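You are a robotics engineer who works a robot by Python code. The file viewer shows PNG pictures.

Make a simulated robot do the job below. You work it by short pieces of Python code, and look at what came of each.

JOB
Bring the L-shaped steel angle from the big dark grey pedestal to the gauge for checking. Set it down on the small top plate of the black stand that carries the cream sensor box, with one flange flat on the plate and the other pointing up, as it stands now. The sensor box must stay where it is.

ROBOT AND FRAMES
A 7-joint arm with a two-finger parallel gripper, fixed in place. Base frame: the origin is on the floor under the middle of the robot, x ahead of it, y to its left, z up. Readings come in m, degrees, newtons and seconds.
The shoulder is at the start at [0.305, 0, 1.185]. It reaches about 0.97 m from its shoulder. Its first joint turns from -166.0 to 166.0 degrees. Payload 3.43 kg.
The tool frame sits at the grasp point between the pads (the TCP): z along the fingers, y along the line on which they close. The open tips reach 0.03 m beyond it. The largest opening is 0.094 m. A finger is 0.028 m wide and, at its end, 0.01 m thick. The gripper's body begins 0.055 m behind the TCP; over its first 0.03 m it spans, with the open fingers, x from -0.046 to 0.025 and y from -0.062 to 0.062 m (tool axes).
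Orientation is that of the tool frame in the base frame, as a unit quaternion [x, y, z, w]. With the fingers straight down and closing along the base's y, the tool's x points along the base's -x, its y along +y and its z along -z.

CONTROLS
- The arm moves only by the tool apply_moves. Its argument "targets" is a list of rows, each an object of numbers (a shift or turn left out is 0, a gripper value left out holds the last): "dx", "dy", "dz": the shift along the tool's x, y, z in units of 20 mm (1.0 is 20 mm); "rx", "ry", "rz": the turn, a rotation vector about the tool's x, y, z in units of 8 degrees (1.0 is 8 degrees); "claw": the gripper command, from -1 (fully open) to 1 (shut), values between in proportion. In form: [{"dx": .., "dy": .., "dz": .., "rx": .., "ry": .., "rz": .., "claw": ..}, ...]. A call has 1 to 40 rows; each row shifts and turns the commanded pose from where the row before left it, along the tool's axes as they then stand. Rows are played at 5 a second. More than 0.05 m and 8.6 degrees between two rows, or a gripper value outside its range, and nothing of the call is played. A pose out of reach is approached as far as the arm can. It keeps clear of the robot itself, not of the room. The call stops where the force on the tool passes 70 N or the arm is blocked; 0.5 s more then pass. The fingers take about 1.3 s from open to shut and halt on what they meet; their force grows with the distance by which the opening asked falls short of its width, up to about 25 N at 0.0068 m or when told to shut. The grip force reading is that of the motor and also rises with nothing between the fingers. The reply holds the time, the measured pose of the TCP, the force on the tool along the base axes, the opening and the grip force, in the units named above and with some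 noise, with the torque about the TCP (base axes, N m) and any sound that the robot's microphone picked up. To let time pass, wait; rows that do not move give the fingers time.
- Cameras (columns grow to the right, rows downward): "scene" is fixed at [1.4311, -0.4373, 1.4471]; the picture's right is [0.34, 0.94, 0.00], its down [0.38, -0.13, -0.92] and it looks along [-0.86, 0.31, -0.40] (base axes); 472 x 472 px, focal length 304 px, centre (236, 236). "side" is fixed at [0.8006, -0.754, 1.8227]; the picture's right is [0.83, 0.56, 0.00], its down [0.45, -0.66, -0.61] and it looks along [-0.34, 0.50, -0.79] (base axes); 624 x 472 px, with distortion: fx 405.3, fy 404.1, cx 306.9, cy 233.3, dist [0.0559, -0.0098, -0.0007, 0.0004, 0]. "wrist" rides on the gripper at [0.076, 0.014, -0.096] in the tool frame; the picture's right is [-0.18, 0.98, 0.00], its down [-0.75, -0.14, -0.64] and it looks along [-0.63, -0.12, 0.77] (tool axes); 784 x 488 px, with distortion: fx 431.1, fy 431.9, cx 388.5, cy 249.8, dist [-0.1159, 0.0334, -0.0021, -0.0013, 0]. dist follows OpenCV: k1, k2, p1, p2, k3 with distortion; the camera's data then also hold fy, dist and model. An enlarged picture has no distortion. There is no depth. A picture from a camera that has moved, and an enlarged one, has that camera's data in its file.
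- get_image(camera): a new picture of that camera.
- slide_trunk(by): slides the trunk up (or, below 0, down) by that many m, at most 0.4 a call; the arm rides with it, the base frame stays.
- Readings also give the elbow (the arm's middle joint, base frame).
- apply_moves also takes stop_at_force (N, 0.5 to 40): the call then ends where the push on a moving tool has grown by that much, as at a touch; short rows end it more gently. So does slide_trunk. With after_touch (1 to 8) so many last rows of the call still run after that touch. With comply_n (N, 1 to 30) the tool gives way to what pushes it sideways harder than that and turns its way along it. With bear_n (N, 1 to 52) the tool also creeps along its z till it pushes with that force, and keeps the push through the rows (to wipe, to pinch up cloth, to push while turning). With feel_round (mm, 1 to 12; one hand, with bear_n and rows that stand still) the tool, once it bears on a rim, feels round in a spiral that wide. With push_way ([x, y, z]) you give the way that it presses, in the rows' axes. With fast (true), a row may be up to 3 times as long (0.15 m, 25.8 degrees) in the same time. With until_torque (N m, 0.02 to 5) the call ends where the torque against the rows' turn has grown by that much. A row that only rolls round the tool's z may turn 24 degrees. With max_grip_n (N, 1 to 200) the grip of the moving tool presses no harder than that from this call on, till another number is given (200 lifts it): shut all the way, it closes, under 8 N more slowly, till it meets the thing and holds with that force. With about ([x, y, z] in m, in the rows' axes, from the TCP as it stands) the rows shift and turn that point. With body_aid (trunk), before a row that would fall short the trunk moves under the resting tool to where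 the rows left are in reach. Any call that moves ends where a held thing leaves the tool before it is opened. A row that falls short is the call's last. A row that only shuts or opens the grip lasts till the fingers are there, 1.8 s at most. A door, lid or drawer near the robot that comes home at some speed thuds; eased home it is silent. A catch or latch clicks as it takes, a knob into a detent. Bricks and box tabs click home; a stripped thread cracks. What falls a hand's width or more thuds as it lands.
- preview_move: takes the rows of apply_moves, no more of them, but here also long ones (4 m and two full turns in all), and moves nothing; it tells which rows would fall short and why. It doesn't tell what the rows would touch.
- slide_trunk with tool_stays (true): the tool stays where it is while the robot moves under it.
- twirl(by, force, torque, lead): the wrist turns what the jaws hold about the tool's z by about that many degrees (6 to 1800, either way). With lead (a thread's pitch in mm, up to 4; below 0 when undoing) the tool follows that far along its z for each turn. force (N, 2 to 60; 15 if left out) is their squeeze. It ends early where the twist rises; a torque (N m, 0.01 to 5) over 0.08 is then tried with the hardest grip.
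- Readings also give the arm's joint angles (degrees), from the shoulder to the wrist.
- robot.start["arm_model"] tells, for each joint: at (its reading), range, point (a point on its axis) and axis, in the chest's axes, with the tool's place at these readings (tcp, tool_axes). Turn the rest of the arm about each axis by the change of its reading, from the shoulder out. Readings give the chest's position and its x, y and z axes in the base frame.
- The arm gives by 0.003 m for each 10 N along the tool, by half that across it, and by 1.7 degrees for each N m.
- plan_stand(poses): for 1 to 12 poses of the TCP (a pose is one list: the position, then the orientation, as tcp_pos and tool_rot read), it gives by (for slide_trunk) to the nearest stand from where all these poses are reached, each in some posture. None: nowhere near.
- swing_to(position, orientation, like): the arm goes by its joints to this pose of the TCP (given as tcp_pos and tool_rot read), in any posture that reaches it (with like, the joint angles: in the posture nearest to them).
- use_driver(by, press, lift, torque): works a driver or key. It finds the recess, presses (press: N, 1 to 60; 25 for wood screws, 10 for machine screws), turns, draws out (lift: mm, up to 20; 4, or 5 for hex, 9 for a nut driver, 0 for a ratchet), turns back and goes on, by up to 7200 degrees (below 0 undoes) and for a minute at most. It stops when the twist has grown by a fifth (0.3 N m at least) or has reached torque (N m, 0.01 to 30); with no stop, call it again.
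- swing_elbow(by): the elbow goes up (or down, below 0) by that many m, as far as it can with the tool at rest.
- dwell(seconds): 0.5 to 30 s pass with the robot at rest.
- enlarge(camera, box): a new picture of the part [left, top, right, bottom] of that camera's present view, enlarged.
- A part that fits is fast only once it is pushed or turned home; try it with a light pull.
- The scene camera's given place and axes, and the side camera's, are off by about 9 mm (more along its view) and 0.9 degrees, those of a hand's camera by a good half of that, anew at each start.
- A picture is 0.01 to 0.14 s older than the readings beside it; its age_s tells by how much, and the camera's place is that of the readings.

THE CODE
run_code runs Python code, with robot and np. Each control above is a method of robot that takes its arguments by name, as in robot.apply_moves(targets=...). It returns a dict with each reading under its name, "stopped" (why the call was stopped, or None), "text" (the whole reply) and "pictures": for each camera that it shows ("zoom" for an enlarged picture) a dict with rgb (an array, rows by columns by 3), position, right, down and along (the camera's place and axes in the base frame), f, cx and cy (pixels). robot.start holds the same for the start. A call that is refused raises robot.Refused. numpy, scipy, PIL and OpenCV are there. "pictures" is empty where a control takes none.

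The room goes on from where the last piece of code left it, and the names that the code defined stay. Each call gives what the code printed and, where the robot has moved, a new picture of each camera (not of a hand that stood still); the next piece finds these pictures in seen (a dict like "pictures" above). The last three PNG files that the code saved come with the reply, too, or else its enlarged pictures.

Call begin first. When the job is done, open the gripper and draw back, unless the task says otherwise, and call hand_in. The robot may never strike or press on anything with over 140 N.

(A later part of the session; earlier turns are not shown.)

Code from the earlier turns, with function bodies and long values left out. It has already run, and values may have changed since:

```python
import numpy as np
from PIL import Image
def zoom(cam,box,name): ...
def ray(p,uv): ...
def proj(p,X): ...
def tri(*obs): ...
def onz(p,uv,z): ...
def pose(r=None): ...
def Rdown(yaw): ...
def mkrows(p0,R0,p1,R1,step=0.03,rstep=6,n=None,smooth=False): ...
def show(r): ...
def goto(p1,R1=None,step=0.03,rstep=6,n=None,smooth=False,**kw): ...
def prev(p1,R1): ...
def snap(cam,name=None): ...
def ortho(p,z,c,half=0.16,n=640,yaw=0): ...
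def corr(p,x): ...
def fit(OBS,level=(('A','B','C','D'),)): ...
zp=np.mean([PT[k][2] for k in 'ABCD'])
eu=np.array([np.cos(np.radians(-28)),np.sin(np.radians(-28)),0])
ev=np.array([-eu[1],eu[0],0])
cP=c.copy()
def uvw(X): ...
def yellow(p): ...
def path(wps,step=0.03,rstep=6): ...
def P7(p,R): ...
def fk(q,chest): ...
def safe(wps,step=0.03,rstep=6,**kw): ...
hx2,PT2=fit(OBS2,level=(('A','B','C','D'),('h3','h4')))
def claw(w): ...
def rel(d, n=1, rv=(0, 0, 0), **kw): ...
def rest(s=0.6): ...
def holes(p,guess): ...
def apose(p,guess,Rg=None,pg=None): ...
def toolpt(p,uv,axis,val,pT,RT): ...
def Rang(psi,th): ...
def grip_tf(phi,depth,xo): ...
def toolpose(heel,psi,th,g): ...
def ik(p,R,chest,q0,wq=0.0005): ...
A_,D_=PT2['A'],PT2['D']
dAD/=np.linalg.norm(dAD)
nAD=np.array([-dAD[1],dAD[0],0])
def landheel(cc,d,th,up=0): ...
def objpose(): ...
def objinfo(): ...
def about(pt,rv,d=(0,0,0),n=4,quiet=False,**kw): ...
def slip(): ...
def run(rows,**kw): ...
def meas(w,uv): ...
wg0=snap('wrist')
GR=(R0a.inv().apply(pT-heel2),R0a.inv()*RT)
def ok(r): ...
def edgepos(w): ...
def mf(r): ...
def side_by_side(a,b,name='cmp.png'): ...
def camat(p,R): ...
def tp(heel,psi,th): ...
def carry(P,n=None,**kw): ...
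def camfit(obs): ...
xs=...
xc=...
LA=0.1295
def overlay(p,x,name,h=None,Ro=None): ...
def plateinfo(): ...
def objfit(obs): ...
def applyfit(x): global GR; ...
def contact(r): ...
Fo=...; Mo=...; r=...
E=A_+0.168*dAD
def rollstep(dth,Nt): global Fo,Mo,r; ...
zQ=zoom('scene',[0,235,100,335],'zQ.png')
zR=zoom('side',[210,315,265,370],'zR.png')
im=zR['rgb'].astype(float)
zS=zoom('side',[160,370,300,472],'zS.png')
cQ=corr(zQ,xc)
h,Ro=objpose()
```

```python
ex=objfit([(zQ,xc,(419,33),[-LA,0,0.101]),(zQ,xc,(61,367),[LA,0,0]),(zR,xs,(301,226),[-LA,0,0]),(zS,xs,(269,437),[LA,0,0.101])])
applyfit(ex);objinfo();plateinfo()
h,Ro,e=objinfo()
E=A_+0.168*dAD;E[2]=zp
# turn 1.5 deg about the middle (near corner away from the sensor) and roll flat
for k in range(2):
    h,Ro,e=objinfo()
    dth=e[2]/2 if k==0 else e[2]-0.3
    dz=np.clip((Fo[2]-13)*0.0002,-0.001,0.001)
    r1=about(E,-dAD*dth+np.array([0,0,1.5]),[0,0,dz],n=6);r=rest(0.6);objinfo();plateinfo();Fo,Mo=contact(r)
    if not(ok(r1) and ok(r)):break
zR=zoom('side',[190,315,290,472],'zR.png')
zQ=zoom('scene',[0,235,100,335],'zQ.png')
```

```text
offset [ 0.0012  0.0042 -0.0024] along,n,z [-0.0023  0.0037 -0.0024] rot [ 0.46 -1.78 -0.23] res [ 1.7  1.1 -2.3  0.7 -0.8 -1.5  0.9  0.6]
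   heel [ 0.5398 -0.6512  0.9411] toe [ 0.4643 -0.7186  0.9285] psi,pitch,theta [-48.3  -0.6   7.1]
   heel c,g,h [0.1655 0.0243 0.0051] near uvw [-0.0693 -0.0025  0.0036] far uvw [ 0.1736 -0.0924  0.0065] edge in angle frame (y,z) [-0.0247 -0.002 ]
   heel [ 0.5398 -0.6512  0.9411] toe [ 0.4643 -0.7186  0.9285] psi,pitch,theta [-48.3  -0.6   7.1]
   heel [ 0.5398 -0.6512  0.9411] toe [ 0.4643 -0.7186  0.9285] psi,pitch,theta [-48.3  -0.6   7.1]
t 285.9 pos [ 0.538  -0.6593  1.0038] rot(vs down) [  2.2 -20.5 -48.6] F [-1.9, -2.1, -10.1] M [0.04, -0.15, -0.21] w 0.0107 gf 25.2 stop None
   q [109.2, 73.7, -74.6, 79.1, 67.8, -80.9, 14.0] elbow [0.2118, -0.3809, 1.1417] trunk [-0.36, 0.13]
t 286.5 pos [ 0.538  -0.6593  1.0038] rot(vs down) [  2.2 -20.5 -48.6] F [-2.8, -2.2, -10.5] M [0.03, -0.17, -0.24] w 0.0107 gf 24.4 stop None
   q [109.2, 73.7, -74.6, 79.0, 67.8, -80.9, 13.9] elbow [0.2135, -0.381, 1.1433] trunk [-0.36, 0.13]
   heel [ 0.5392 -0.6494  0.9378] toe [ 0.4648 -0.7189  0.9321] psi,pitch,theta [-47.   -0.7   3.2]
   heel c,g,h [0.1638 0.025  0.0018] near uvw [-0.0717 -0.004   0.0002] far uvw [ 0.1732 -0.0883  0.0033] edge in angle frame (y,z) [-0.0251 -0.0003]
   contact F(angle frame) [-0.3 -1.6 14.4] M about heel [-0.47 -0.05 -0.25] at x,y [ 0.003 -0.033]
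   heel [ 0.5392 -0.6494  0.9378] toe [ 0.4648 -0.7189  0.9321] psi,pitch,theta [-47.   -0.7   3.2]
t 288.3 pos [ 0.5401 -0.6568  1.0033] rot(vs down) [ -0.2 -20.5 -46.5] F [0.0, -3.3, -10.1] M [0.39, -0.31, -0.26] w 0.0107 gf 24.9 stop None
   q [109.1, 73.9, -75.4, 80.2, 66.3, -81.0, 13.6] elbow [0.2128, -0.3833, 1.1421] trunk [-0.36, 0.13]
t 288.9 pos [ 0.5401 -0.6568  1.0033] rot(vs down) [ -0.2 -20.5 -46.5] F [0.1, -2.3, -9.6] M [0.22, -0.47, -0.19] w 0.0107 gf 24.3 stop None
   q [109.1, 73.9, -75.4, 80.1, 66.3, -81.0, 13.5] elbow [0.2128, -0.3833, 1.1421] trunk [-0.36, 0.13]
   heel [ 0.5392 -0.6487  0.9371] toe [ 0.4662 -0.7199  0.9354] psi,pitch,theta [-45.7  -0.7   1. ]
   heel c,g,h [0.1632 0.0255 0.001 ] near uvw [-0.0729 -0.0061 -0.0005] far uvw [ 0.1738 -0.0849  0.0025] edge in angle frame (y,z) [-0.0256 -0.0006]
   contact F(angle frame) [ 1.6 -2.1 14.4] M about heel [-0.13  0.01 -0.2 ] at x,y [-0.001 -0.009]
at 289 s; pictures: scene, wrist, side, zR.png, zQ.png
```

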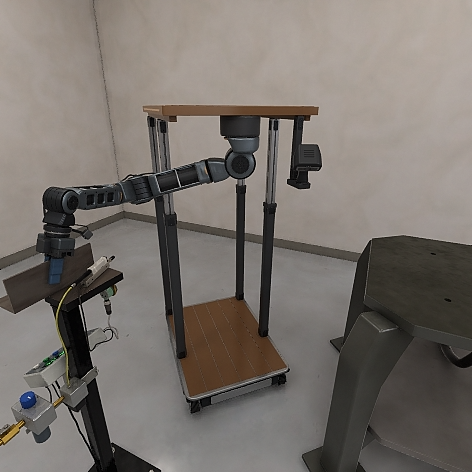

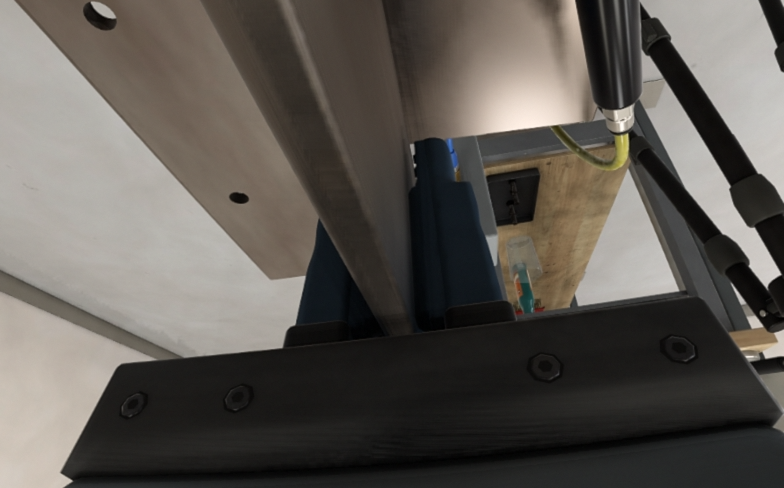

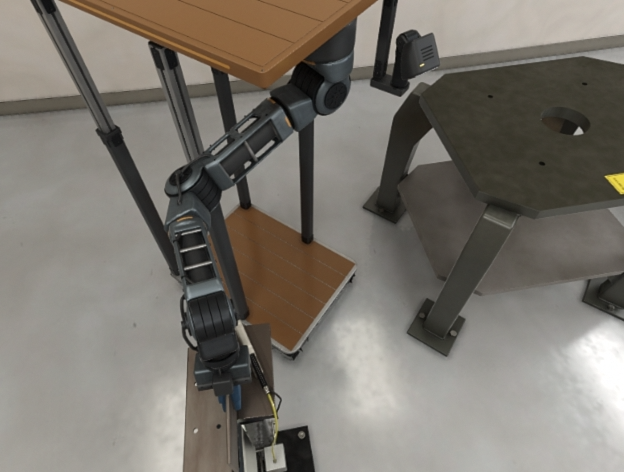

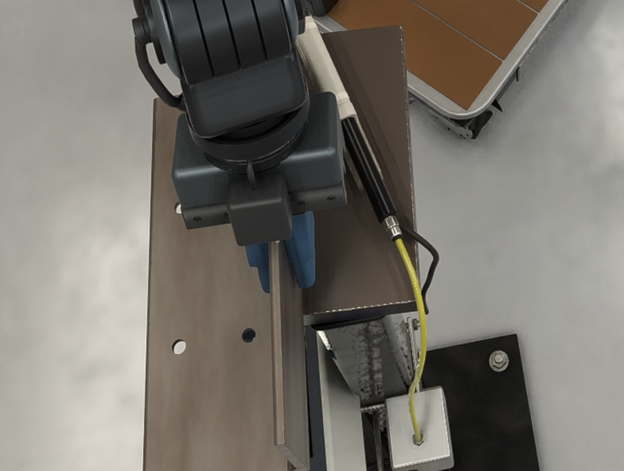

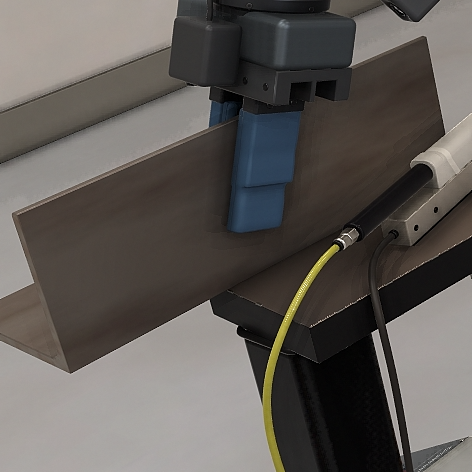

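```python
for k in range(6):
    h,Ro=objpose();e=Ro.as_euler('ZYX',degrees=True);u=uvw(h);left=6-k
    dpsi=(-28-e[0])/left;du=(0.048-u[0])/left;dv=(-0.019-u[1])/left
    dv=min(dv,LA*np.radians(dpsi)-0.001)
    dz=np.clip((Fo[2]-12.5)*0.0002,-0.001,0.001)
    rows=about(h,[0,0,dpsi],du*eu+dv*ev+[0,0,dz],n=6,quiet=True)
    t=robot.preview_move(targets=rows)['text']
    if 'every row' not in t: print('NOT RUN',t);break
    r1=run(rows);r=rest(0.6);objinfo();plateinfo();Fo,Mo=contact(r)
    if not(ok(r1) and ok(r)) or np.linalg.norm(Fo[:2])>9:break
zR=zoom('side',[190,315,290,472],'zR.png')
zQ=zoom('scene',[0,235,130,335],'zQ.png')
```

```text
t 290.5 pos [ 0.5431 -0.6531  1.0048] rot(vs down) [ -0.  -20.5 -43.5] F [-0.6, -1.1, -12.8] M [0.39, -0.27, -0.06] w 0.0107 gf 24.9 stop None
   q [109.3, 74.0, -75.5, 80.6, 67.6, -81.0, 10.9] elbow [0.2126, -0.3789, 1.1424] trunk [-0.36, 0.13]
t 291.1 pos [ 0.5431 -0.6531  1.0049] rot(vs down) [ -0.1 -20.3 -43.5] F [-0.2, -2.3, -12.0] M [0.62, -0.12, -0.08] w 0.0107 gf 25.1 stop None
   q [109.3, 74.1, -75.5, 80.5, 67.6, -81.0, 10.8] elbow [0.2126, -0.3789, 1.1424] trunk [-0.36, 0.13]
   heel [ 0.5416 -0.6447  0.9387] toe [ 0.4725 -0.7197  0.9368] psi,pitch,theta [-42.7  -0.4   1.1]
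   heel c,g,h [0.1619 0.0299 0.0027] near uvw [-0.0746 -0.0081  0.0018] far uvw [ 0.176  -0.0737  0.0036] edge in angle frame (y,z) [-0.0301 -0.0021]
   contact F(angle frame) [-0.8 -0.9 11.7] M about heel [-0.14  0.38 -0.1 ] at x,y [-0.033 -0.012]
t 292.7 pos [ 0.5436 -0.6501  1.0044] rot(vs down) [ -0.3 -20.3 -40.9] F [0.2, -3.8, -11.9] M [0.3, -0.38, -0.2] w 0.0107 gf 25.0 stop None
   q [109.5, 74.0, -75.6, 81.1, 68.3, -80.9, 8.5] elbow [0.2122, -0.3817, 1.1432] trunk [-0.36, 0.13]
t 293.3 pos [ 0.5436 -0.6501  1.0044] rot(vs down) [ -0.3 -20.3 -40.9] F [0.0, -4.1, -10.1] M [0.25, -0.41, -0.15] w 0.0107 gf 25.2 stop None
   q [109.5, 74.0, -75.6, 81.1, 68.3, -80.9, 8.5] elbow [0.2122, -0.3817, 1.1432] trunk [-0.36, 0.13]
   heel [ 0.5416 -0.642   0.9382] toe [ 0.476  -0.72    0.9367] psi,pitch,theta [-40.1  -0.4   0.9]
   heel c,g,h [0.1599 0.0318 0.0021] near uvw [-0.0772 -0.0114  0.0012] far uvw [ 0.1761 -0.0656  0.0031] edge in angle frame (y,z) [-0.0322 -0.0016]
   contact F(angle frame) [ 2.6 -3.1 14. ] M about heel [-0.1   0.1  -0.16] at x,y [-0.007 -0.007]
t 295.1 pos [ 0.5462 -0.6447  1.0046] rot(vs down) [ -0.1 -20.1 -37.7] F [-1.4, -0.9, -10.2] M [0.03, -0.62, -0.14] w 0.0107 gf 25.4 stop None
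   q [109.5, 73.8, -75.4, 81.1, 69.4, -81.1, 5.2] elbow [0.2125, -0.3801, 1.141] trunk [-0.36, 0.13]
t 295.7 pos [ 0.5462 -0.6447  1.0046] rot(vs down) [ -0.1 -20.1 -37.7] F [-0.2, -2.0, -10.0] M [0.29, -0.41, -0.19] w 0.0107 gf 25.3 stop None
   q [109.5, 74.2, -75.6, 81.1, 69.8, -81.1, 5.4] elbow [0.2068, -0.3805, 1.1396] trunk [-0.36, 0.13]
   heel [ 0.5438 -0.6364  0.9384] toe [ 0.4827 -0.7181  0.9365] psi,pitch,theta [-36.8  -0.2   1.1]
   heel c,g,h [0.1571 0.0371 0.0024] near uvw [-0.0793 -0.0127  0.0018] far uvw [ 0.1767 -0.0523  0.0029] edge in angle frame (y,z) [-0.0379 -0.0016]
   contact F(angle frame) [ 1.6 -1.3 15. ] M about heel [-0.19  0.03 -0.19] at x,y [-0.002 -0.013]
t 297.1 pos [ 0.5491 -0.6404  1.0041] rot(vs down) [ -0.2 -20.1 -34.7] F [1.3, -3.2, -9.6] M [0.58, 0.02, -0.06] w 0.0107 gf 24.9 stop None
   q [109.7, 74.0, -75.7, 81.6, 70.5, -81.1, 3.0] elbow [0.2085, -0.3827, 1.1397] trunk [-0.36, 0.13]
t 297.7 pos [ 0.5491 -0.6402  1.0042] rot(vs down) [ -0.2 -20.1 -34.7] F [0.9, -2.4, -8.7] M [0.37, -0.34, -0.14] w 0.0107 gf 25.1 stop None
   q [109.7, 74.0, -75.7, 81.7, 70.5, -81.0, 2.9] elbow [0.2085, -0.3827, 1.1397] trunk [-0.36, 0.13]
   heel [ 0.5461 -0.6322  0.938 ] toe [ 0.4893 -0.7168  0.9364] psi,pitch,theta [-33.9  -0.2   0.9]
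   heel c,g,h [0.1556 0.0417 0.002 ] near uvw [-0.08   -0.0144  0.0014] far uvw [ 0.1776 -0.041   0.0025] edge in angle frame (y,z) [-0.0427 -0.0012]
   contact F(angle frame) [ 2.5 -2.3 15.1] M about heel [-0.11  0.17 -0.15] at x,y [-0.011 -0.007]
t 299.4 pos [ 0.5514 -0.6367  1.0044] rot(vs down) [ -0.5 -19.9 -31.6] F [-1.2, -2.3, -10.6] M [0.28, -0.46, -0.19] w 0.0107 gf 25.2 stop None
   q [109.6, 73.8, -75.7, 81.8, 71.1, -81.2, 0.0] elbow [0.2106, -0.3787, 1.1438] trunk [-0.36, 0.13]
t 300.0 pos [ 0.5515 -0.6366  1.0044] rot(vs down) [ -0.6 -19.9 -31.5] F [-0.7, -2.9, -9.7] M [0.26, -0.41, -0.19] w 0.0107 gf 24.3 stop None
   q [109.7, 73.8, -75.7, 81.9, 71.1, -81.2, 0.1] elbow [0.2106, -0.3787, 1.1438] trunk [-0.36, 0.13]
   heel [ 0.5477 -0.629   0.9382] toe [ 0.4955 -0.7166  0.9372] psi,pitch,theta [-30.8  -0.    0.6]
   heel c,g,h [0.1542 0.045  0.0022] near uvw [-0.0807 -0.0178  0.0021] far uvw [ 0.178  -0.0304  0.0023] edge in angle frame (y,z) [-0.0462 -0.0017]
   contact F(angle frame) [ 0.7 -2.8 14.2] M about heel [-0.14 -0.09 -0.21] at x,y [ 0.006 -0.01 ]
t 301.4 pos [ 0.5525 -0.6317  1.0057] rot(vs down) [ -0.3 -20.  -29. ] F [0.0, -3.4, -9.3] M [0.23, -0.44, -0.16] w 0.0107 gf 25.6 stop None
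   q [109.7, 74.0, -75.8, 82.2, 72.2, -81.2, -2.3] elbow [0.2104, -0.3772, 1.1429] trunk [-0.36, 0.13]
t 302.0 pos [ 0.5526 -0.6316  1.0057] rot(vs down) [ -0.5 -20.  -29. ] F [-1.3, -3.6, -10.3] M [0.29, -0.42, -0.13] w 0.0107 gf 25.2 stop None
   q [109.8, 74.0, -75.8, 82.3, 72.1, -81.2, -2.2] elbow [0.2104, -0.3772, 1.1429] trunk [-0.36, 0.13]
   heel [ 0.5486 -0.6241  0.9395] toe [ 0.5003 -0.714   0.9384] psi,pitch,theta [-28.3  -0.1   0.6]
   heel c,g,h [0.1512 0.0489 0.0035] near uvw [-0.0823 -0.0188  0.0031] far uvw [ 0.1767 -0.02    0.0038] edge in angle frame (y,z) [-0.0507 -0.0028]
   contact F(angle frame) [ 0.9 -3.1 14. ] M about heel [-0.1  -0.08 -0.15] at x,y [ 0.006 -0.007]
at 302 s; pictures: scene, wrist, side, zR.png, zQ.png
```

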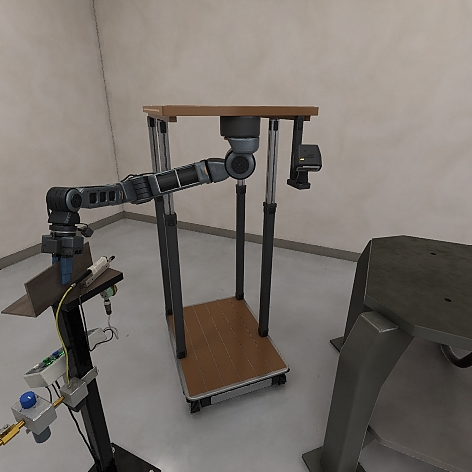

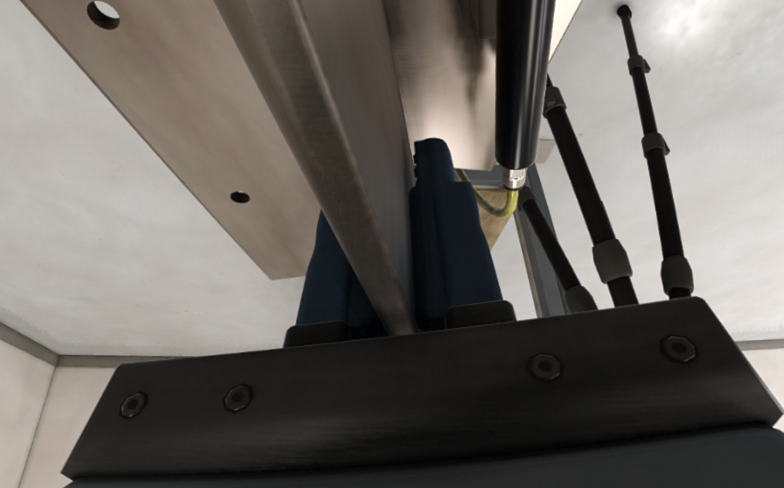

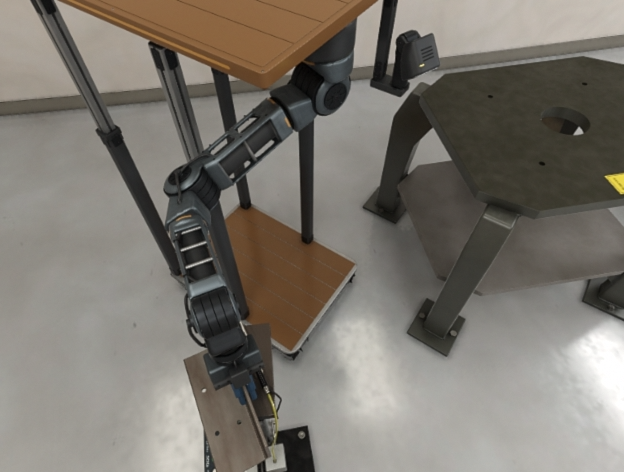

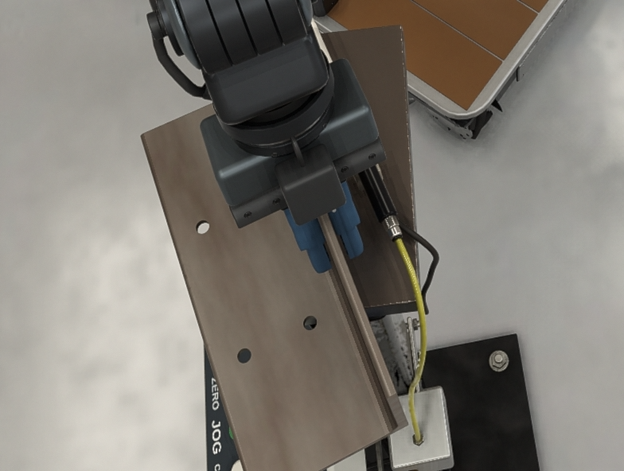

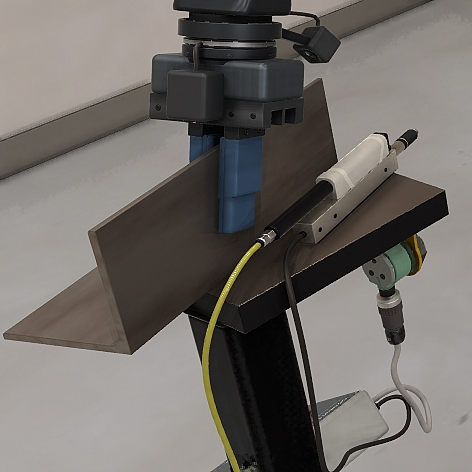

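```python
ex=objfit([(zQ,xc,(132,354),[LA,0,0]),(zQ,xc,(95,231),[LA,0,0.101]),(zQ,xc,(3,338),[LA,-0.102,0]),(zQ,xc,(322,80),[-LA,0,0.101]),
(zR,xs,(203,227),[-0.0456,-0.081,0.0064]),(zR,xs,(244,355),[0.0456,-0.081,0.0064]),(zR,xs,(310,323),[0.0456,-0.0355,0.0064]),(zR,xs,(141,135),[-LA,-0.102,0.003]),(zR,xs,(408,425),[LA,0,0])])
applyfit(ex);objinfo();plateinfo()
def margins(h,Ro):
    com=h+Ro.apply([0,-0.0277,0.0277]);C_=PT2['C'];dDC=(C_-D_)/np.linalg.norm(C_-D_)
    print('COM uvw',uvw(com),'inside AD',round(float((com-A_)@nAD),4),'inside DC',round(float((D_-com)@dAD),4))
margins(*objpose())
```

```text
offset [ 0.0001 -0.0019 -0.002 ] along,n,z [ 0.0015 -0.0012 -0.002 ] rot [-0.95  0.3  -0.47] res [-1.5  0.3 -1.1 -0.6  0.2  2.   1.6 -0.6 -0.9 -0.2  0.3 -0.1 -0.4 -1.3 -0.4  0.8  1.4 -1.1]
   heel [ 0.5487 -0.6261  0.9375] toe [ 0.4997 -0.7155  0.9381] psi,pitch,theta [-28.7  -0.3  -0.3]
   heel c,g,h [0.1527 0.0476 0.0015] near uvw [-0.0813 -0.0195  0.0007] far uvw [ 0.1777 -0.0227  0.0022] edge in angle frame (y,z) [-0.049  -0.0017]
COM uvw [ 0.0477 -0.0486  0.0293] inside AD 0.0216 inside DC 0.0391
at 302 s; pictures: none, as the robot has not moved
```

```python
for k in range(5):
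    F=mf(r);M=np.array(r['moment'])
    d=np.clip(F*np.array([0.00012,0.00012,0.00025]),-0.002,0.002);rv=np.clip(M*0.9,-0.5,0.5)
    rel(d,n=2,rv=rv);r=rest(0.8);print('   mean',mf(r))
    if np.linalg.norm(mf(r))<2 and np.linalg.norm(r['moment'])<0.12:break
objinfo();plateinfo()
```

```text
t 302.7 pos [ 0.5525 -0.6314  1.0057] rot(vs down) [ -0.1 -20.  -28.8] F [0.9, -0.9, -5.0] M [0.32, -0.08, -0.12] w 0.0107 gf 25.2 stop None
   q [109.7, 73.9, -75.7, 81.9, 72.5, -81.2, -2.8] elbow [0.2104, -0.3772, 1.1429] trunk [-0.36, 0.13]
t 303.5 pos [ 0.5525 -0.6314  1.0057] rot(vs down) [ -0.1 -20.  -28.9] F [1.9, 1.4, -2.1] M [0.25, -0.14, -0.06] w 0.0107 gf 24.7 stop None
   q [109.7, 73.9, -75.7, 81.9, 72.6, -81.2, -2.8] elbow [0.2104, -0.3772, 1.1429] trunk [-0.36, 0.13]
   mean [ 1.9  -0.41 -3.2 ]
t 304.0 pos [ 0.5525 -0.6314  1.0057] rot(vs down) [ -0.1 -20.  -28.9] F [-0.8, 0.6, -3.0] M [0.29, -0.19, 0.0] w 0.0107 gf 24.9 stop None
   q [109.7, 73.9, -75.7, 81.9, 72.5, -81.2, -2.7] elbow [0.2104, -0.3772, 1.1429] trunk [-0.36, 0.13]
t 304.8 pos [ 0.5525 -0.6314  1.0057] rot(vs down) [ -0.1 -20.  -28.9] F [-3.1, -2.0, -2.8] M [0.26, -0.23, -0.03] w 0.0107 gf 24.9 stop None
   q [109.7, 73.9, -75.7, 81.9, 72.5, -81.2, -2.7] elbow [0.2104, -0.3772, 1.1429] trunk [-0.36, 0.13]
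   mean [-1.51 -0.72 -2.85]
t 305.4 pos [ 0.5525 -0.6314  1.0057] rot(vs down) [  0.  -20.  -28.9] F [0.4, -3.7, -1.1] M [0.13, 0.01, -0.08] w 0.0107 gf 25.2 stop None
   q [109.7, 73.8, -75.7, 81.9, 72.5, -81.2, -2.7] elbow [0.2104, -0.3772, 1.1429] trunk [-0.36, 0.13]
t 306.2 pos [ 0.5525 -0.6314  1.0057] rot(vs down) [  0.  -20.  -28.9] F [1.2, -2.4, 0.1] M [-0.02, -0.05, -0.03] w 0.0107 gf 25.0 stop None
   q [109.7, 73.8, -75.6, 81.9, 72.5, -81.3, -2.7] elbow [0.2104, -0.3772, 1.1429] trunk [-0.36, 0.13]
   mean [ 0.8  -2.4  -0.07]
t 306.6 pos [ 0.5525 -0.6314  1.0057] rot(vs down) [  0.  -20.  -28.9] F [1.9, -1.7, 0.7] M [0.03, 0.0, -0.02] w 0.0107 gf 24.5 stop None
   q [109.7, 73.8, -75.6, 81.9, 72.5, -81.3, -2.7] elbow [0.2104, -0.3772, 1.1429] trunk [-0.36, 0.13]
t 307.4 pos [ 0.5525 -0.6314  1.0057] rot(vs down) [  0.  -20.  -28.9] F [1.1, -2.1, -0.4] M [0.02, -0.03, -0.01] w 0.0107 gf 24.3 stop None
   q [109.7, 73.8, -75.6, 81.9, 72.5, -81.3, -2.7] elbow [0.2104, -0.3772, 1.1429] trunk [-0.36, 0.13]
   mean [ 0.6  -2.25  0.29]
t 308.0 pos [ 0.5525 -0.6314  1.0057] rot(vs down) [  0.  -20.  -28.9] F [1.0, 0.4, -0.4] M [0.02, 0.0, -0.07] w 0.0107 gf 25.4 stop None
   q [109.6, 73.8, -75.6, 81.8, 72.5, -81.3, -2.8] elbow [0.2083, -0.3788, 1.1418] trunk [-0.36, 0.13]
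t 308.8 pos [ 0.5525 -0.6314  1.0057] rot(vs down) [  0.  -20.  -28.9] F [2.3, 1.0, -0.1] M [-0.01, -0.05, -0.02] w 0.0107 gf 24.4 stop None
   q [109.7, 73.8, -75.6, 81.8, 72.5, -81.3, -2.8] elbow [0.2083, -0.3788, 1.1418] trunk [-0.36, 0.13]
   mean [1.91 0.99 0.17]
   heel [ 0.5488 -0.6253  0.9376] toe [ 0.5002 -0.7149  0.9372] psi,pitch,theta [-28.5  -0.3   0.2]
   heel c,g,h [0.1523 0.0483 0.0015] near uvw [-0.0815 -0.0192  0.0009] far uvw [ 0.1775 -0.0215  0.0022] edge in angle frame (y,z) [-0.0498 -0.0013]
at 309 s; pictures: scene, wrist, side
```

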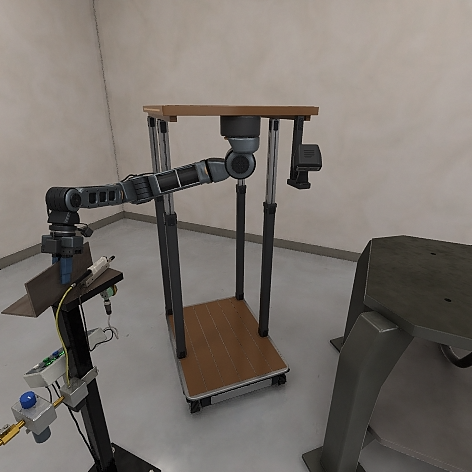

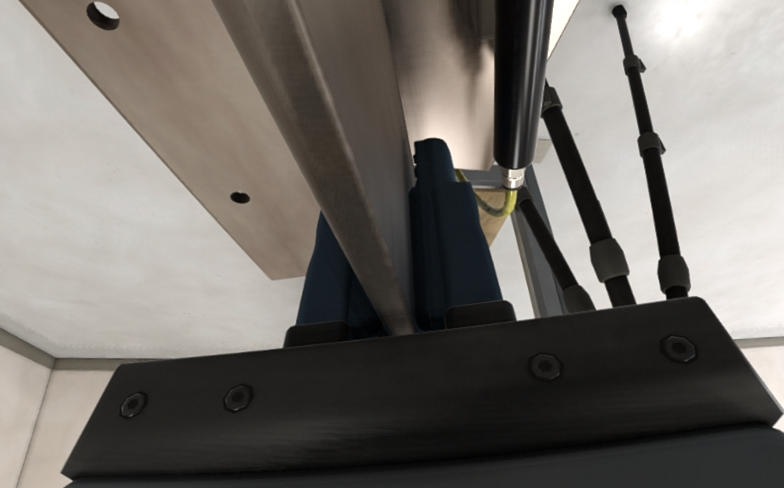

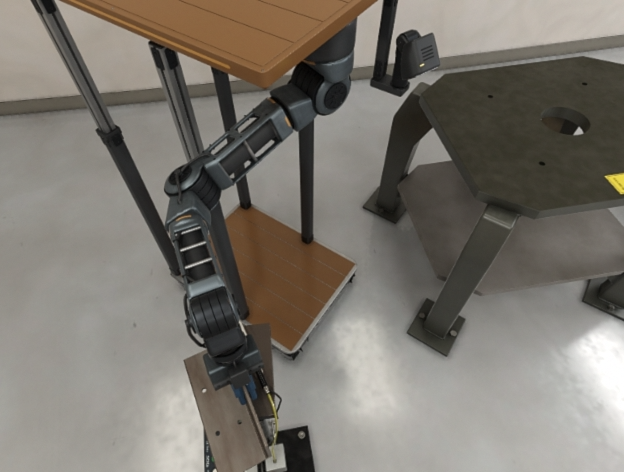

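```python
hA,RA=objpose()
run([dict(claw=claw(0.021))]);r=rest(1.0)
rel([0,0,0.019],n=8,stop_at_force=6);r=rest(1.0)
p,R=pose();print('tool in angle frame',RA.inv().apply(p-hA))
zQ=zoom('scene',[0,235,130,335],'zQ.png');overlay(zQ,xc,'zQ.png',hA,RA)
```

```text
t 311.2 pos [ 0.5517 -0.633   1.0048] rot(vs down) [ -0.6 -20.2 -28.5] F [-0.6, 0.2, 0.4] M [-0.03, 0.02, 0.01] w 0.0212 gf 0.0 stop None
   q [109.8, 73.6, -75.4, 82.2, 72.0, -81.4, -3.0] elbow [0.2086, -0.3776, 1.1426] trunk [-0.359, 0.131]
t 312.2 pos [ 0.5517 -0.6331  1.0048] rot(vs down) [ -0.6 -20.2 -28.5] F [0.6, -0.5, -0.5] M [0.01, 0.02, 0.0] w 0.0212 gf 0.0 stop None
   q [109.8, 73.7, -75.4, 82.2, 72.0, -81.4, -3.0] elbow [0.2086, -0.3776, 1.1426] trunk [-0.359, 0.131]
t 314.3 pos [ 0.553  -0.6323  1.0152] rot(vs down) [ -0.6 -20.2 -28.5] F [0.3, 0.1, -0.2] M [0.01, -0.02, 0.01] w 0.0212 gf 0.1 stop None
   q [109.4, 74.2, -74.6, 82.1, 72.3, -82.3, -2.9] elbow [0.2103, -0.382, 1.1438] trunk [-0.359, 0.131]
t 315.3 pos [ 0.5527 -0.6329  1.0155] rot(vs down) [ -0.6 -20.2 -28.5] F [0.0, 0.4, 0.1] M [0.03, -0.03, 0.04] w 0.0212 gf 0.0 stop None
   q [109.5, 74.2, -74.6, 82.1, 72.3, -82.3, -2.9] elbow [0.2088, -0.3818, 1.142] trunk [-0.359, 0.131]
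tool in angle frame [ 0.0074 -0.0046  0.0779]
at 315 s; pictures: scene, wrist, side, zQ.png
```

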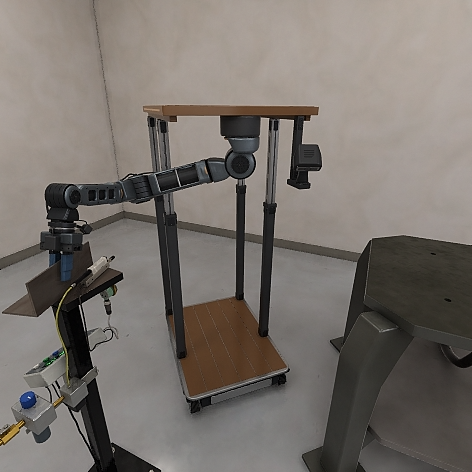

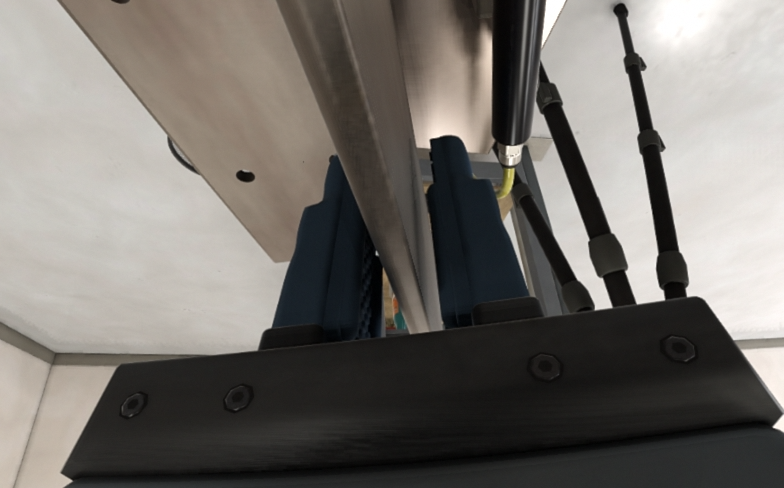

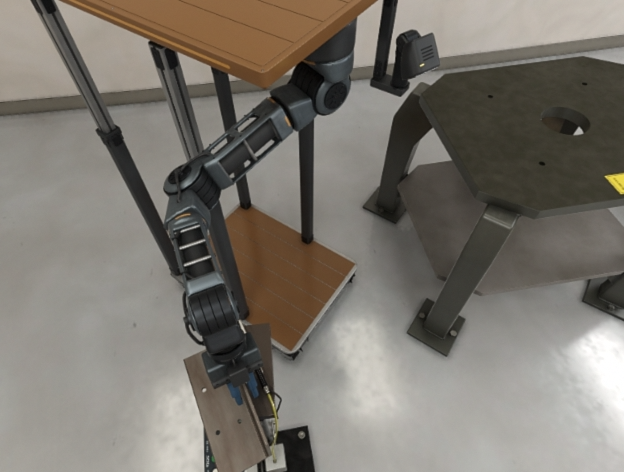

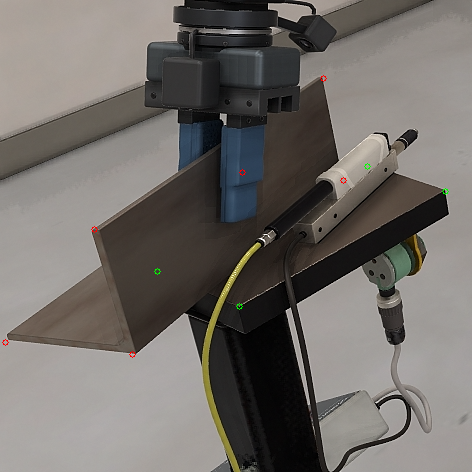

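```python
p,R=pose();Pt=hA+RA.apply([0.006,-0.003,0.088])
goto(Pt,RA*grip_tf(20,0,0)[1],n=6);r=rest(1.0)
p,R=pose();print('tool in angle frame',RA.inv().apply(p-hA))
zR=zoom('side',[190,340,290,472],'zR.png')
zQ=zoom('scene',[0,250,80,330],'zQ.png')
```

```text
t 316.9 pos [ 0.5531 -0.6308  1.0258] rot(vs down) [  0.2 -20.3 -28.7] F [0.0, -0.5, -1.2] M [-0.01, 0.0, 0.0] w 0.0212 gf 0.0 stop None
   q [109.6, 74.6, -73.6, 82.7, 73.2, -83.2, -2.6] elbow [0.2091, -0.3808, 1.1493] trunk [-0.359, 0.131]
t 317.9 pos [ 0.5531 -0.6308  1.0258] rot(vs down) [  0.2 -20.3 -28.7] F [-0.3, 0.2, 1.1] M [-0.02, 0.01, 0.0] w 0.0212 gf 0.0 stop None
   q [109.6, 74.6, -73.6, 82.7, 73.2, -83.2, -2.6] elbow [0.2091, -0.3808, 1.1493] trunk [-0.359, 0.131]
tool in angle frame [ 0.0068 -0.0025  0.0882]
at 318 s; pictures: scene, wrist, side, zR.png, zQ.png
```

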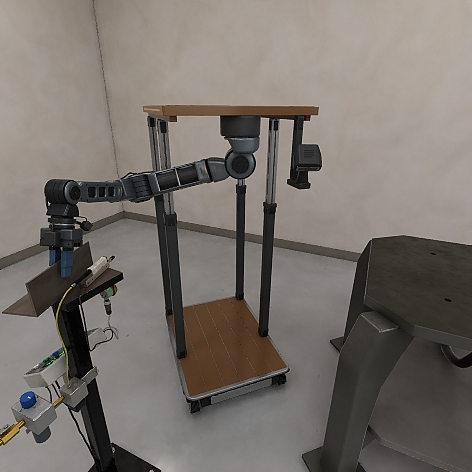

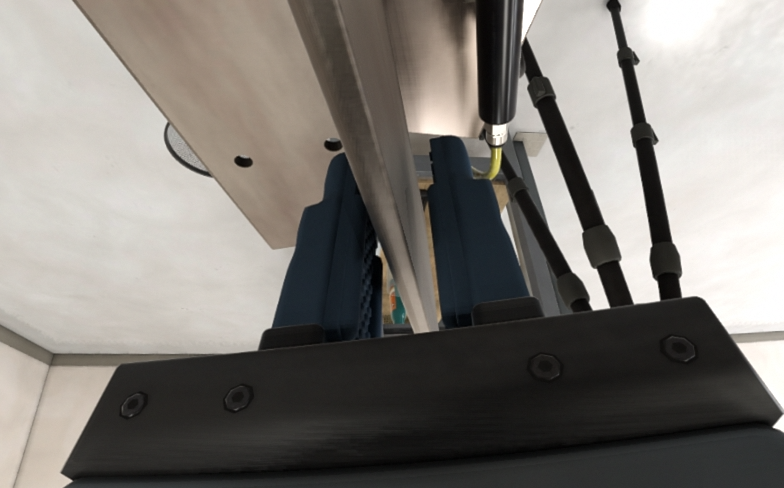

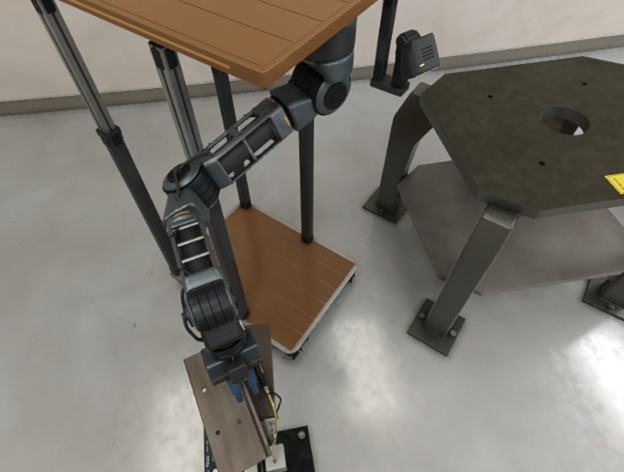

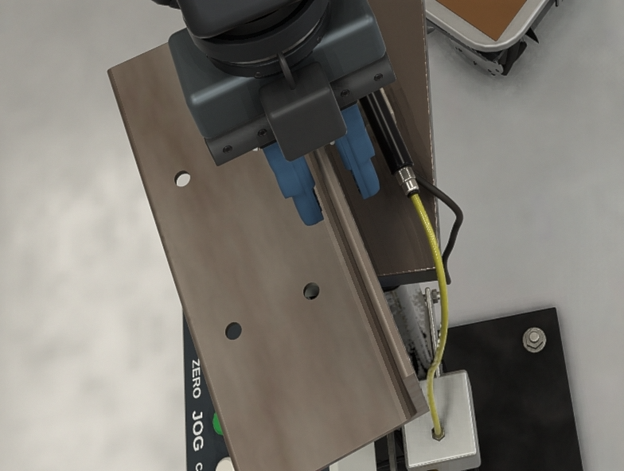

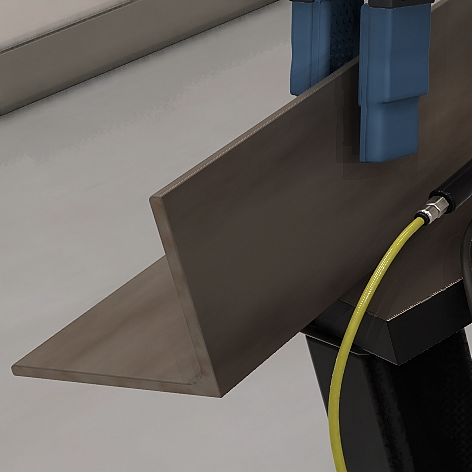

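```python
def setobj(h,Ro):
    global GR
    p,R=pose();GR=(Ro.inv().apply(p-h),Ro.inv()*R)
setobj(hA,RA)
ex=objfit([(zQ,xc,(221,397),[LA,0,0]),(zQ,xc,(161,197),[LA,0,0.101]),(zQ,xc,(13,375),[LA,-0.101,0]),
(zR,xs,(182,179),[-0.0456,-0.081,0.0064]),(zR,xs,(233,331),[0.0456,-0.081,0.0064]),(zR,xs,(311,291),[0.0456,-0.0355,0.0064]),(zR,xs,(108,70),[-LA,-0.102,0.003]),(zR,xs,(427,411),[LA,0,0])])
applyfit(ex);hA,RA,e=objinfo();plateinfo();margins(hA,RA)
run([dict(claw=1.0)]);r=rest(1.0)
setobj(hA,RA)
if ok(r):
    r1=rel([0,0,0.0015],n=2);r=rest(0.6)
    for k in range(3):
        h,Ro=objpose();e=Ro.as_euler('ZYX',degrees=True);u=uvw(h)
        dv=np.clip(-0.0085-u[1],0,0.004);du=np.clip(0.046-u[0],-0.001,0.001)
        r1=about(h,[0,0,np.clip(-28.3-e[0],-0.3,0.3)],du*eu+dv*ev,n=4);r=rest(0.6);objinfo();plateinfo()
        if not(ok(r1) and ok(r)) or np.linalg.norm(mf(r)[:2])>9:break
zR=zoom('side',[190,340,290,472],'zR.png')
zQ=zoom('scene',[0,235,130,335],'zQ.png')
```

```text
offset [-0.0012  0.0009 -0.0013] along,n,z [-0.0015 -0.0003 -0.0013] rot [-0.63  0.04  0.1 ] res [-2.   1.1 -0.2 -0.4  0.2  0.8 -0.4 -0.8 -0.4 -1.3 -0.9 -1.2 -0.2  0.8  2.4 -0.8]
   heel [ 0.5476 -0.6244  0.9363] toe [ 0.4991 -0.7142  0.9369] psi,pitch,theta [-28.4  -0.6  -0.4]
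   heel c,g,h [0.1508 0.0479 0.0002] near uvw [-0.083  -0.0193 -0.001 ] far uvw [ 0.176  -0.021   0.0015] edge in angle frame (y,z) [-0.0499 -0.0005]
COM uvw [ 0.046  -0.0477  0.0281] inside AD 0.0219 inside DC 0.041
t 318.7 pos [ 0.5518 -0.6305  1.025 ] rot(vs down) [  0.1 -20.3 -28.7] F [-1.2, -2.8, -0.5] M [-0.03, 0.0, 0.04] w 0.0109 gf 25.5 stop None
   q [109.6, 74.6, -73.6, 82.5, 73.1, -83.2, -2.6] elbow [0.2091, -0.3808, 1.1493] trunk [-0.359, 0.131]
t 319.7 pos [ 0.5518 -0.6305  1.025 ] rot(vs down) [  0.1 -20.3 -28.7] F [-0.9, -2.5, -0.1] M [-0.02, 0.01, -0.01] w 0.0109 gf 25.0 stop None
   q [109.6, 74.6, -73.6, 82.6, 73.1, -83.2, -2.6] elbow [0.2091, -0.3808, 1.1493] trunk [-0.359, 0.131]
t 320.4 pos [ 0.5518 -0.6305  1.025 ] rot(vs down) [  0.1 -20.3 -28.7] F [-2.2, 0.7, -4.7] M [-0.11, -0.06, -0.01] w 0.0109 gf 24.8 stop None
   q [109.6, 74.6, -73.6, 82.5, 73.1, -83.2, -2.6] elbow [0.2091, -0.3808, 1.1493] trunk [-0.359, 0.131]
t 321.0 pos [ 0.5518 -0.6305  1.025 ] rot(vs down) [  0.1 -20.3 -28.7] F [-2.4, 0.8, -5.0] M [-0.1, -0.01, -0.06] w 0.0109 gf 24.7 stop None
   q [109.6, 74.6, -73.6, 82.6, 73.1, -83.2, -2.6] elbow [0.2091, -0.3808, 1.1493] trunk [-0.359, 0.131]
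t 322.1 pos [ 0.5534 -0.6297  1.0262] rot(vs down) [  0.1 -20.3 -28.7] F [-2.2, -6.7, -0.3] M [-0.02, 0.07, 0.11] w 0.0109 gf 24.9 stop None
   q [109.6, 74.6, -73.6, 82.9, 73.0, -83.4, -2.3] elbow [0.2091, -0.3808, 1.1493] trunk [-0.359, 0.131]
t 322.7 pos [ 0.5534 -0.6295  1.0262] rot(vs down) [  0.1 -20.3 -28.7] F [-1.9, -6.8, -0.2] M [0.04, 0.06, 0.07] w 0.0109 gf 24.2 stop None
   q [109.6, 74.6, -73.6, 83.0, 73.0, -83.4, -2.3] elbow [0.2091, -0.3808, 1.1493] trunk [-0.359, 0.131]
   heel [ 0.5492 -0.6234  0.9375] toe [ 0.5007 -0.7132  0.9381] psi,pitch,theta [-28.4  -0.6  -0.4]
   heel c,g,h [0.1511 0.0498 0.0014] near uvw [-0.0821 -0.0176  0.0002] far uvw [ 0.1769 -0.0194  0.0027] edge in angle frame (y,z) [-0.0516 -0.0017]
t 323.9 pos [ 0.5543 -0.6247  1.0261] rot(vs down) [  0.1 -20.3 -28.7] F [-1.4, -6.0, -0.5] M [-0.02, 0.15, 0.09] w 0.0109 gf 24.8 stop None
   q [109.8, 74.3, -73.7, 84.0, 72.8, -83.5, -1.5] elbow [0.2065, -0.3789, 1.1463] trunk [-0.359, 0.131]
t 324.5 pos [ 0.5544 -0.6245  1.0261] rot(vs down) [  0.1 -20.3 -28.7] F [-2.4, -5.4, 0.3] M [0.0, 0.04, 0.06] w 0.0109 gf 24.7 stop None
   q [109.8, 74.3, -73.7, 84.0, 72.8, -83.6, -1.5] elbow [0.2065, -0.3789, 1.1463] trunk [-0.359, 0.131]
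   heel [ 0.5502 -0.6184  0.9374] toe [ 0.5017 -0.7082  0.938 ] psi,pitch,theta [-28.4  -0.6  -0.4]
   heel c,g,h [0.148  0.0539 0.0013] near uvw [-0.0835 -0.0128  0.0001] far uvw [ 0.1754 -0.0145  0.0026] edge in angle frame (y,z) [-0.0564 -0.0016]
t 325.5 pos [ 0.5559 -0.6213  1.0269] rot(vs down) [ -0.1 -20.1 -28.8] F [-4.1, -5.3, -0.2] M [0.08, 0.11, 0.14] w 0.0109 gf 25.0 stop None
   q [110.1, 74.9, -74.6, 84.6, 73.3, -83.0, -0.8] elbow [0.2049, -0.3821, 1.1469] trunk [-0.359, 0.131]
t 326.1 pos [ 0.5559 -0.6213  1.0269] rot(vs down) [ -0.1 -20.1 -28.8] F [-4.2, -5.1, -0.5] M [0.02, 0.08, 0.08] w 0.0109 gf 25.2 stop None
   q [110.1, 74.9, -74.6, 84.6, 73.3, -83.0, -0.8] elbow [0.2049, -0.3821, 1.1469] trunk [-0.359, 0.131]
   heel [ 0.5514 -0.6153  0.9382] toe [ 0.5026 -0.7049  0.9391] psi,pitch,theta [-28.5  -0.4  -0.5]
   heel c,g,h [0.1465 0.0568 0.0021] near uvw [-0.084  -0.0091  0.0013] far uvw [ 0.175  -0.0115  0.0029] edge in angle frame (y,z) [-0.0597 -0.0026]
at 326 s; pictures: scene, wrist, side, zR.png, zQ.png
```

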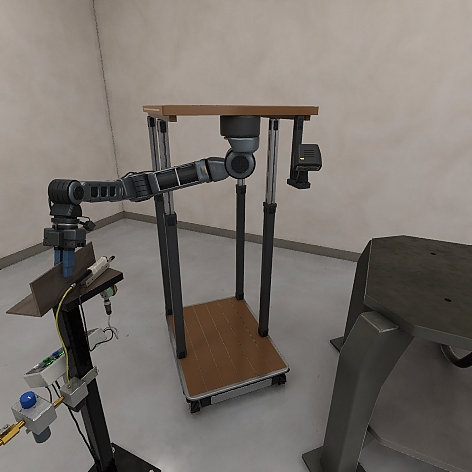

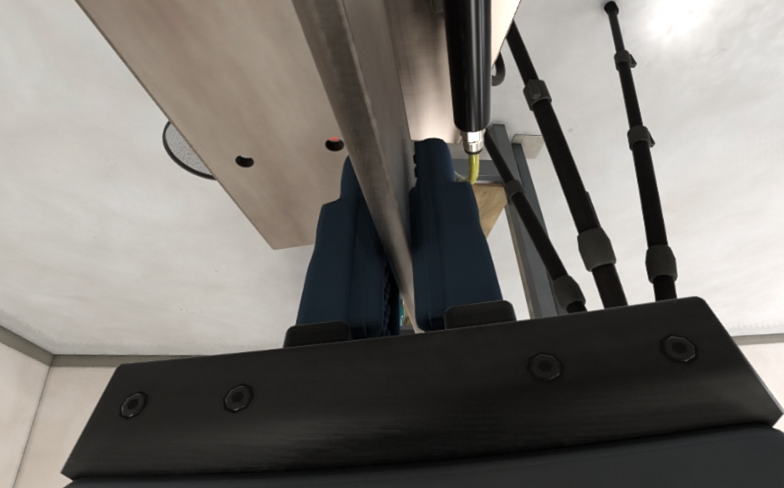

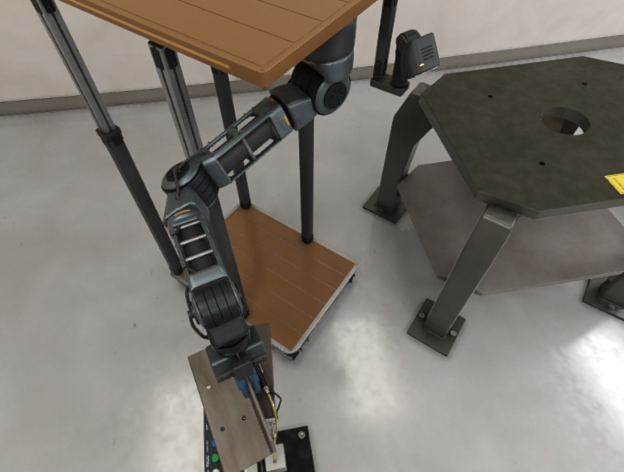

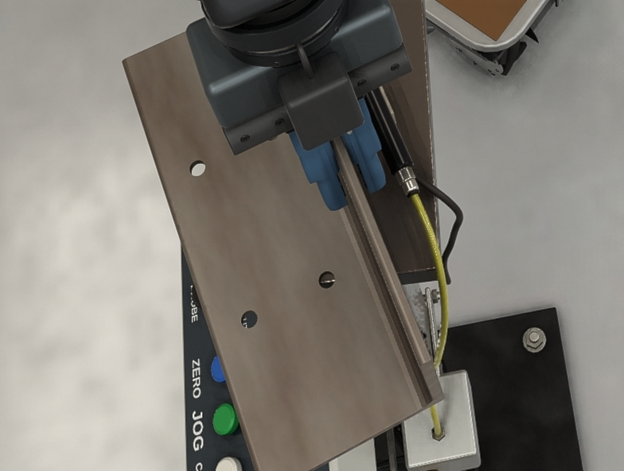

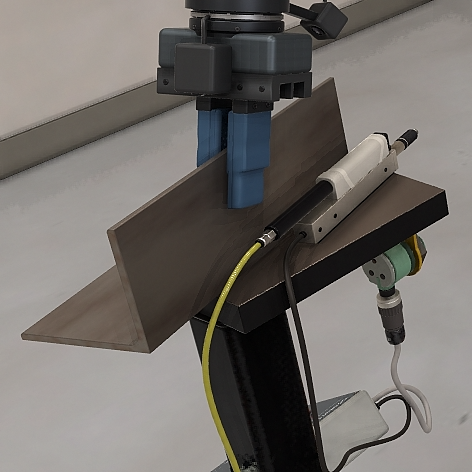

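```python
for k in range(3):
    F=mf(r)
    if np.linalg.norm(F)<2:break
    rel(np.clip(F*np.array([0.00018,0.00018,0.0002]),-0.0015,0.0015),n=2);r=rest(0.8);print('   mean',mf(r))
hF,RF=objpose()
run([dict(claw=claw(0.022))]);r=rest(1.0)
rel([0,0,0.02],n=8,stop_at_force=5);r=rest(0.6)
p,R=pose();print('tool in angle frame',RF.inv().apply(p-hF))
run([dict(claw=claw(0.04))])
rel([0,0,0.07],n=12,stop_at_force=5);r=rest(0.6)
p,R=pose();print('tool in angle frame',RF.inv().apply(p-hF))
```

```text
t 326.6 pos [ 0.5559 -0.6212  1.0269] rot(vs down) [  0.  -20.2 -28.6] F [-1.4, -6.5, 0.4] M [-0.01, 0.11, 0.05] w 0.0109 gf 24.9 stop None
   q [110.1, 74.9, -74.6, 84.6, 73.3, -83.0, -0.8] elbow [0.2049, -0.3821, 1.1469] trunk [-0.359, 0.131]
t 327.4 pos [ 0.5559 -0.6211  1.0269] rot(vs down) [ -0.1 -20.1 -28.7] F [-1.5, -6.2, -0.9] M [-0.01, 0.1, 0.07] w 0.0109 gf 24.7 stop None
   q [110.1, 74.8, -74.6, 84.6, 73.3, -83.0, -0.8] elbow [0.2049, -0.3821, 1.1469] trunk [-0.359, 0.131]
   mean [-1.27 -6.4   0.1 ]
t 328.1 pos [ 0.5559 -0.6211  1.0269] rot(vs down) [  0.  -20.2 -28.6] F [-3.5, -0.2, 0.1] M [-0.06, 0.11, -0.02] w 0.0109 gf 25.3 stop None
   q [110.0, 74.8, -74.6, 84.5, 73.3, -83.0, -0.9] elbow [0.2049, -0.3821, 1.1469] trunk [-0.359, 0.131]
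t 328.9 pos [ 0.5559 -0.6211  1.0269] rot(vs down) [  0.  -20.2 -28.6] F [-4.7, 1.4, 0.0] M [-0.02, 0.04, 0.02] w 0.0109 gf 24.6 stop None
   q [110.0, 74.8, -74.6, 84.5, 73.3, -83.0, -0.9] elbow [0.2049, -0.3821, 1.1469] trunk [-0.359, 0.131]
   mean [-4.19  1.24  0.23]
t 329.4 pos [ 0.5559 -0.6212  1.0269] rot(vs down) [  0.  -20.2 -28.6] F [-1.2, -1.2, -1.7] M [-0.07, 0.1, 0.0] w 0.0109 gf 25.2 stop None
   q [110.0, 74.8, -74.6, 84.5, 73.3, -83.0, -0.9] elbow [0.2049, -0.3821, 1.1469] trunk [-0.359, 0.131]
t 330.2 pos [ 0.5559 -0.6211  1.0269] rot(vs down) [  0.  -20.2 -28.6] F [-2.9, 0.4, -1.7] M [-0.01, 0.04, 0.0] w 0.0109 gf 25.1 stop None
   q [110.1, 74.8, -74.6, 84.6, 73.3, -83.0, -0.9] elbow [0.2049, -0.3821, 1.1469] trunk [-0.359, 0.131]
   mean [-2.44  0.   -2.02]
t 331.0 pos [ 0.5561 -0.6194  1.0301] rot(vs down) [ -0.  -20.2 -28.2] F [-0.4, -0.9, -0.9] M [0.04, 0.01, 0.03] w 0.0217 gf 0.0 stop None
   q [109.9, 75.0, -74.4, 84.4, 73.6, -83.2, -1.3] elbow [0.2056, -0.3816, 1.1525] trunk [-0.359, 0.131]
t 332.0 pos [ 0.5558 -0.6212  1.0291] rot(vs down) [  0.1 -20.2 -28.2] F [0.2, -0.1, 0.5] M [0.0, 0.01, 0.02] w 0.0217 gf 0.1 stop None
   q [109.9, 75.0, -74.5, 84.3, 73.6, -83.2, -1.4] elbow [0.2056, -0.3816, 1.1525] trunk [-0.359, 0.131]
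t 334.0 pos [ 0.5559 -0.6236  1.0474] rot(vs down) [  0.1 -20.2 -28.2] F [0.0, 0.2, -0.1] M [-0.03, -0.01, -0.04] w 0.0217 gf 0.0 stop None
   q [109.6, 76.3, -73.1, 84.2, 74.6, -84.7, -1.2] elbow [0.2092, -0.3842, 1.1638] trunk [-0.359, 0.131]
t 334.6 pos [ 0.5558 -0.6237  1.0474] rot(vs down) [  0.1 -20.2 -28.2] F [0.0, -0.4, -0.1] M [-0.01, -0.02, 0.02] w 0.0217 gf 0.1 stop None
   q [109.6, 76.3, -73.1, 84.2, 74.6, -84.7, -1.2] elbow [0.2092, -0.3842, 1.1638] trunk [-0.359, 0.131]
tool in angle frame [ 0.0087 -0.0064  0.1091]
t 335.6 pos [ 0.5557 -0.6213  1.0471] rot(vs down) [  0.2 -20.6 -28.3] F [0.3, 0.6, 0.2] M [0.0, 0.01, 0.02] w 0.0401 gf 0.1 stop None
   q [109.9, 76.0, -73.0, 84.6, 74.5, -84.5, -1.2] elbow [0.2063, -0.3815, 1.1597] trunk [-0.359, 0.131]
t 339.0 pos [ 0.5554 -0.6222  1.1188] rot(vs down) [  0.2 -20.6 -28.3] F [-0.1, 0.9, -0.3] M [-0.01, -0.01, -0.01] w 0.0401 gf 0.1 stop None
   q [108.6, 81.1, -68.8, 83.7, 78.5, -89.1, -0.4] elbow [0.2105, -0.3886, 1.1993] trunk [-0.359, 0.131]
t 339.6 pos [ 0.5554 -0.6222  1.1187] rot(vs down) [  0.3 -20.5 -28.3] F [-0.3, -0.1, -0.4] M [0.01, -0.03, 0.0] w 0.0401 gf 0.1 stop None
   q [108.6, 81.1, -68.8, 83.7, 78.5, -89.1, -0.4] elbow [0.2105, -0.3886, 1.1993] trunk [-0.359, 0.131]
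tool in angle frame [ 0.0082 -0.0058  0.1804]
at 340 s; pictures: scene, wrist, side
```

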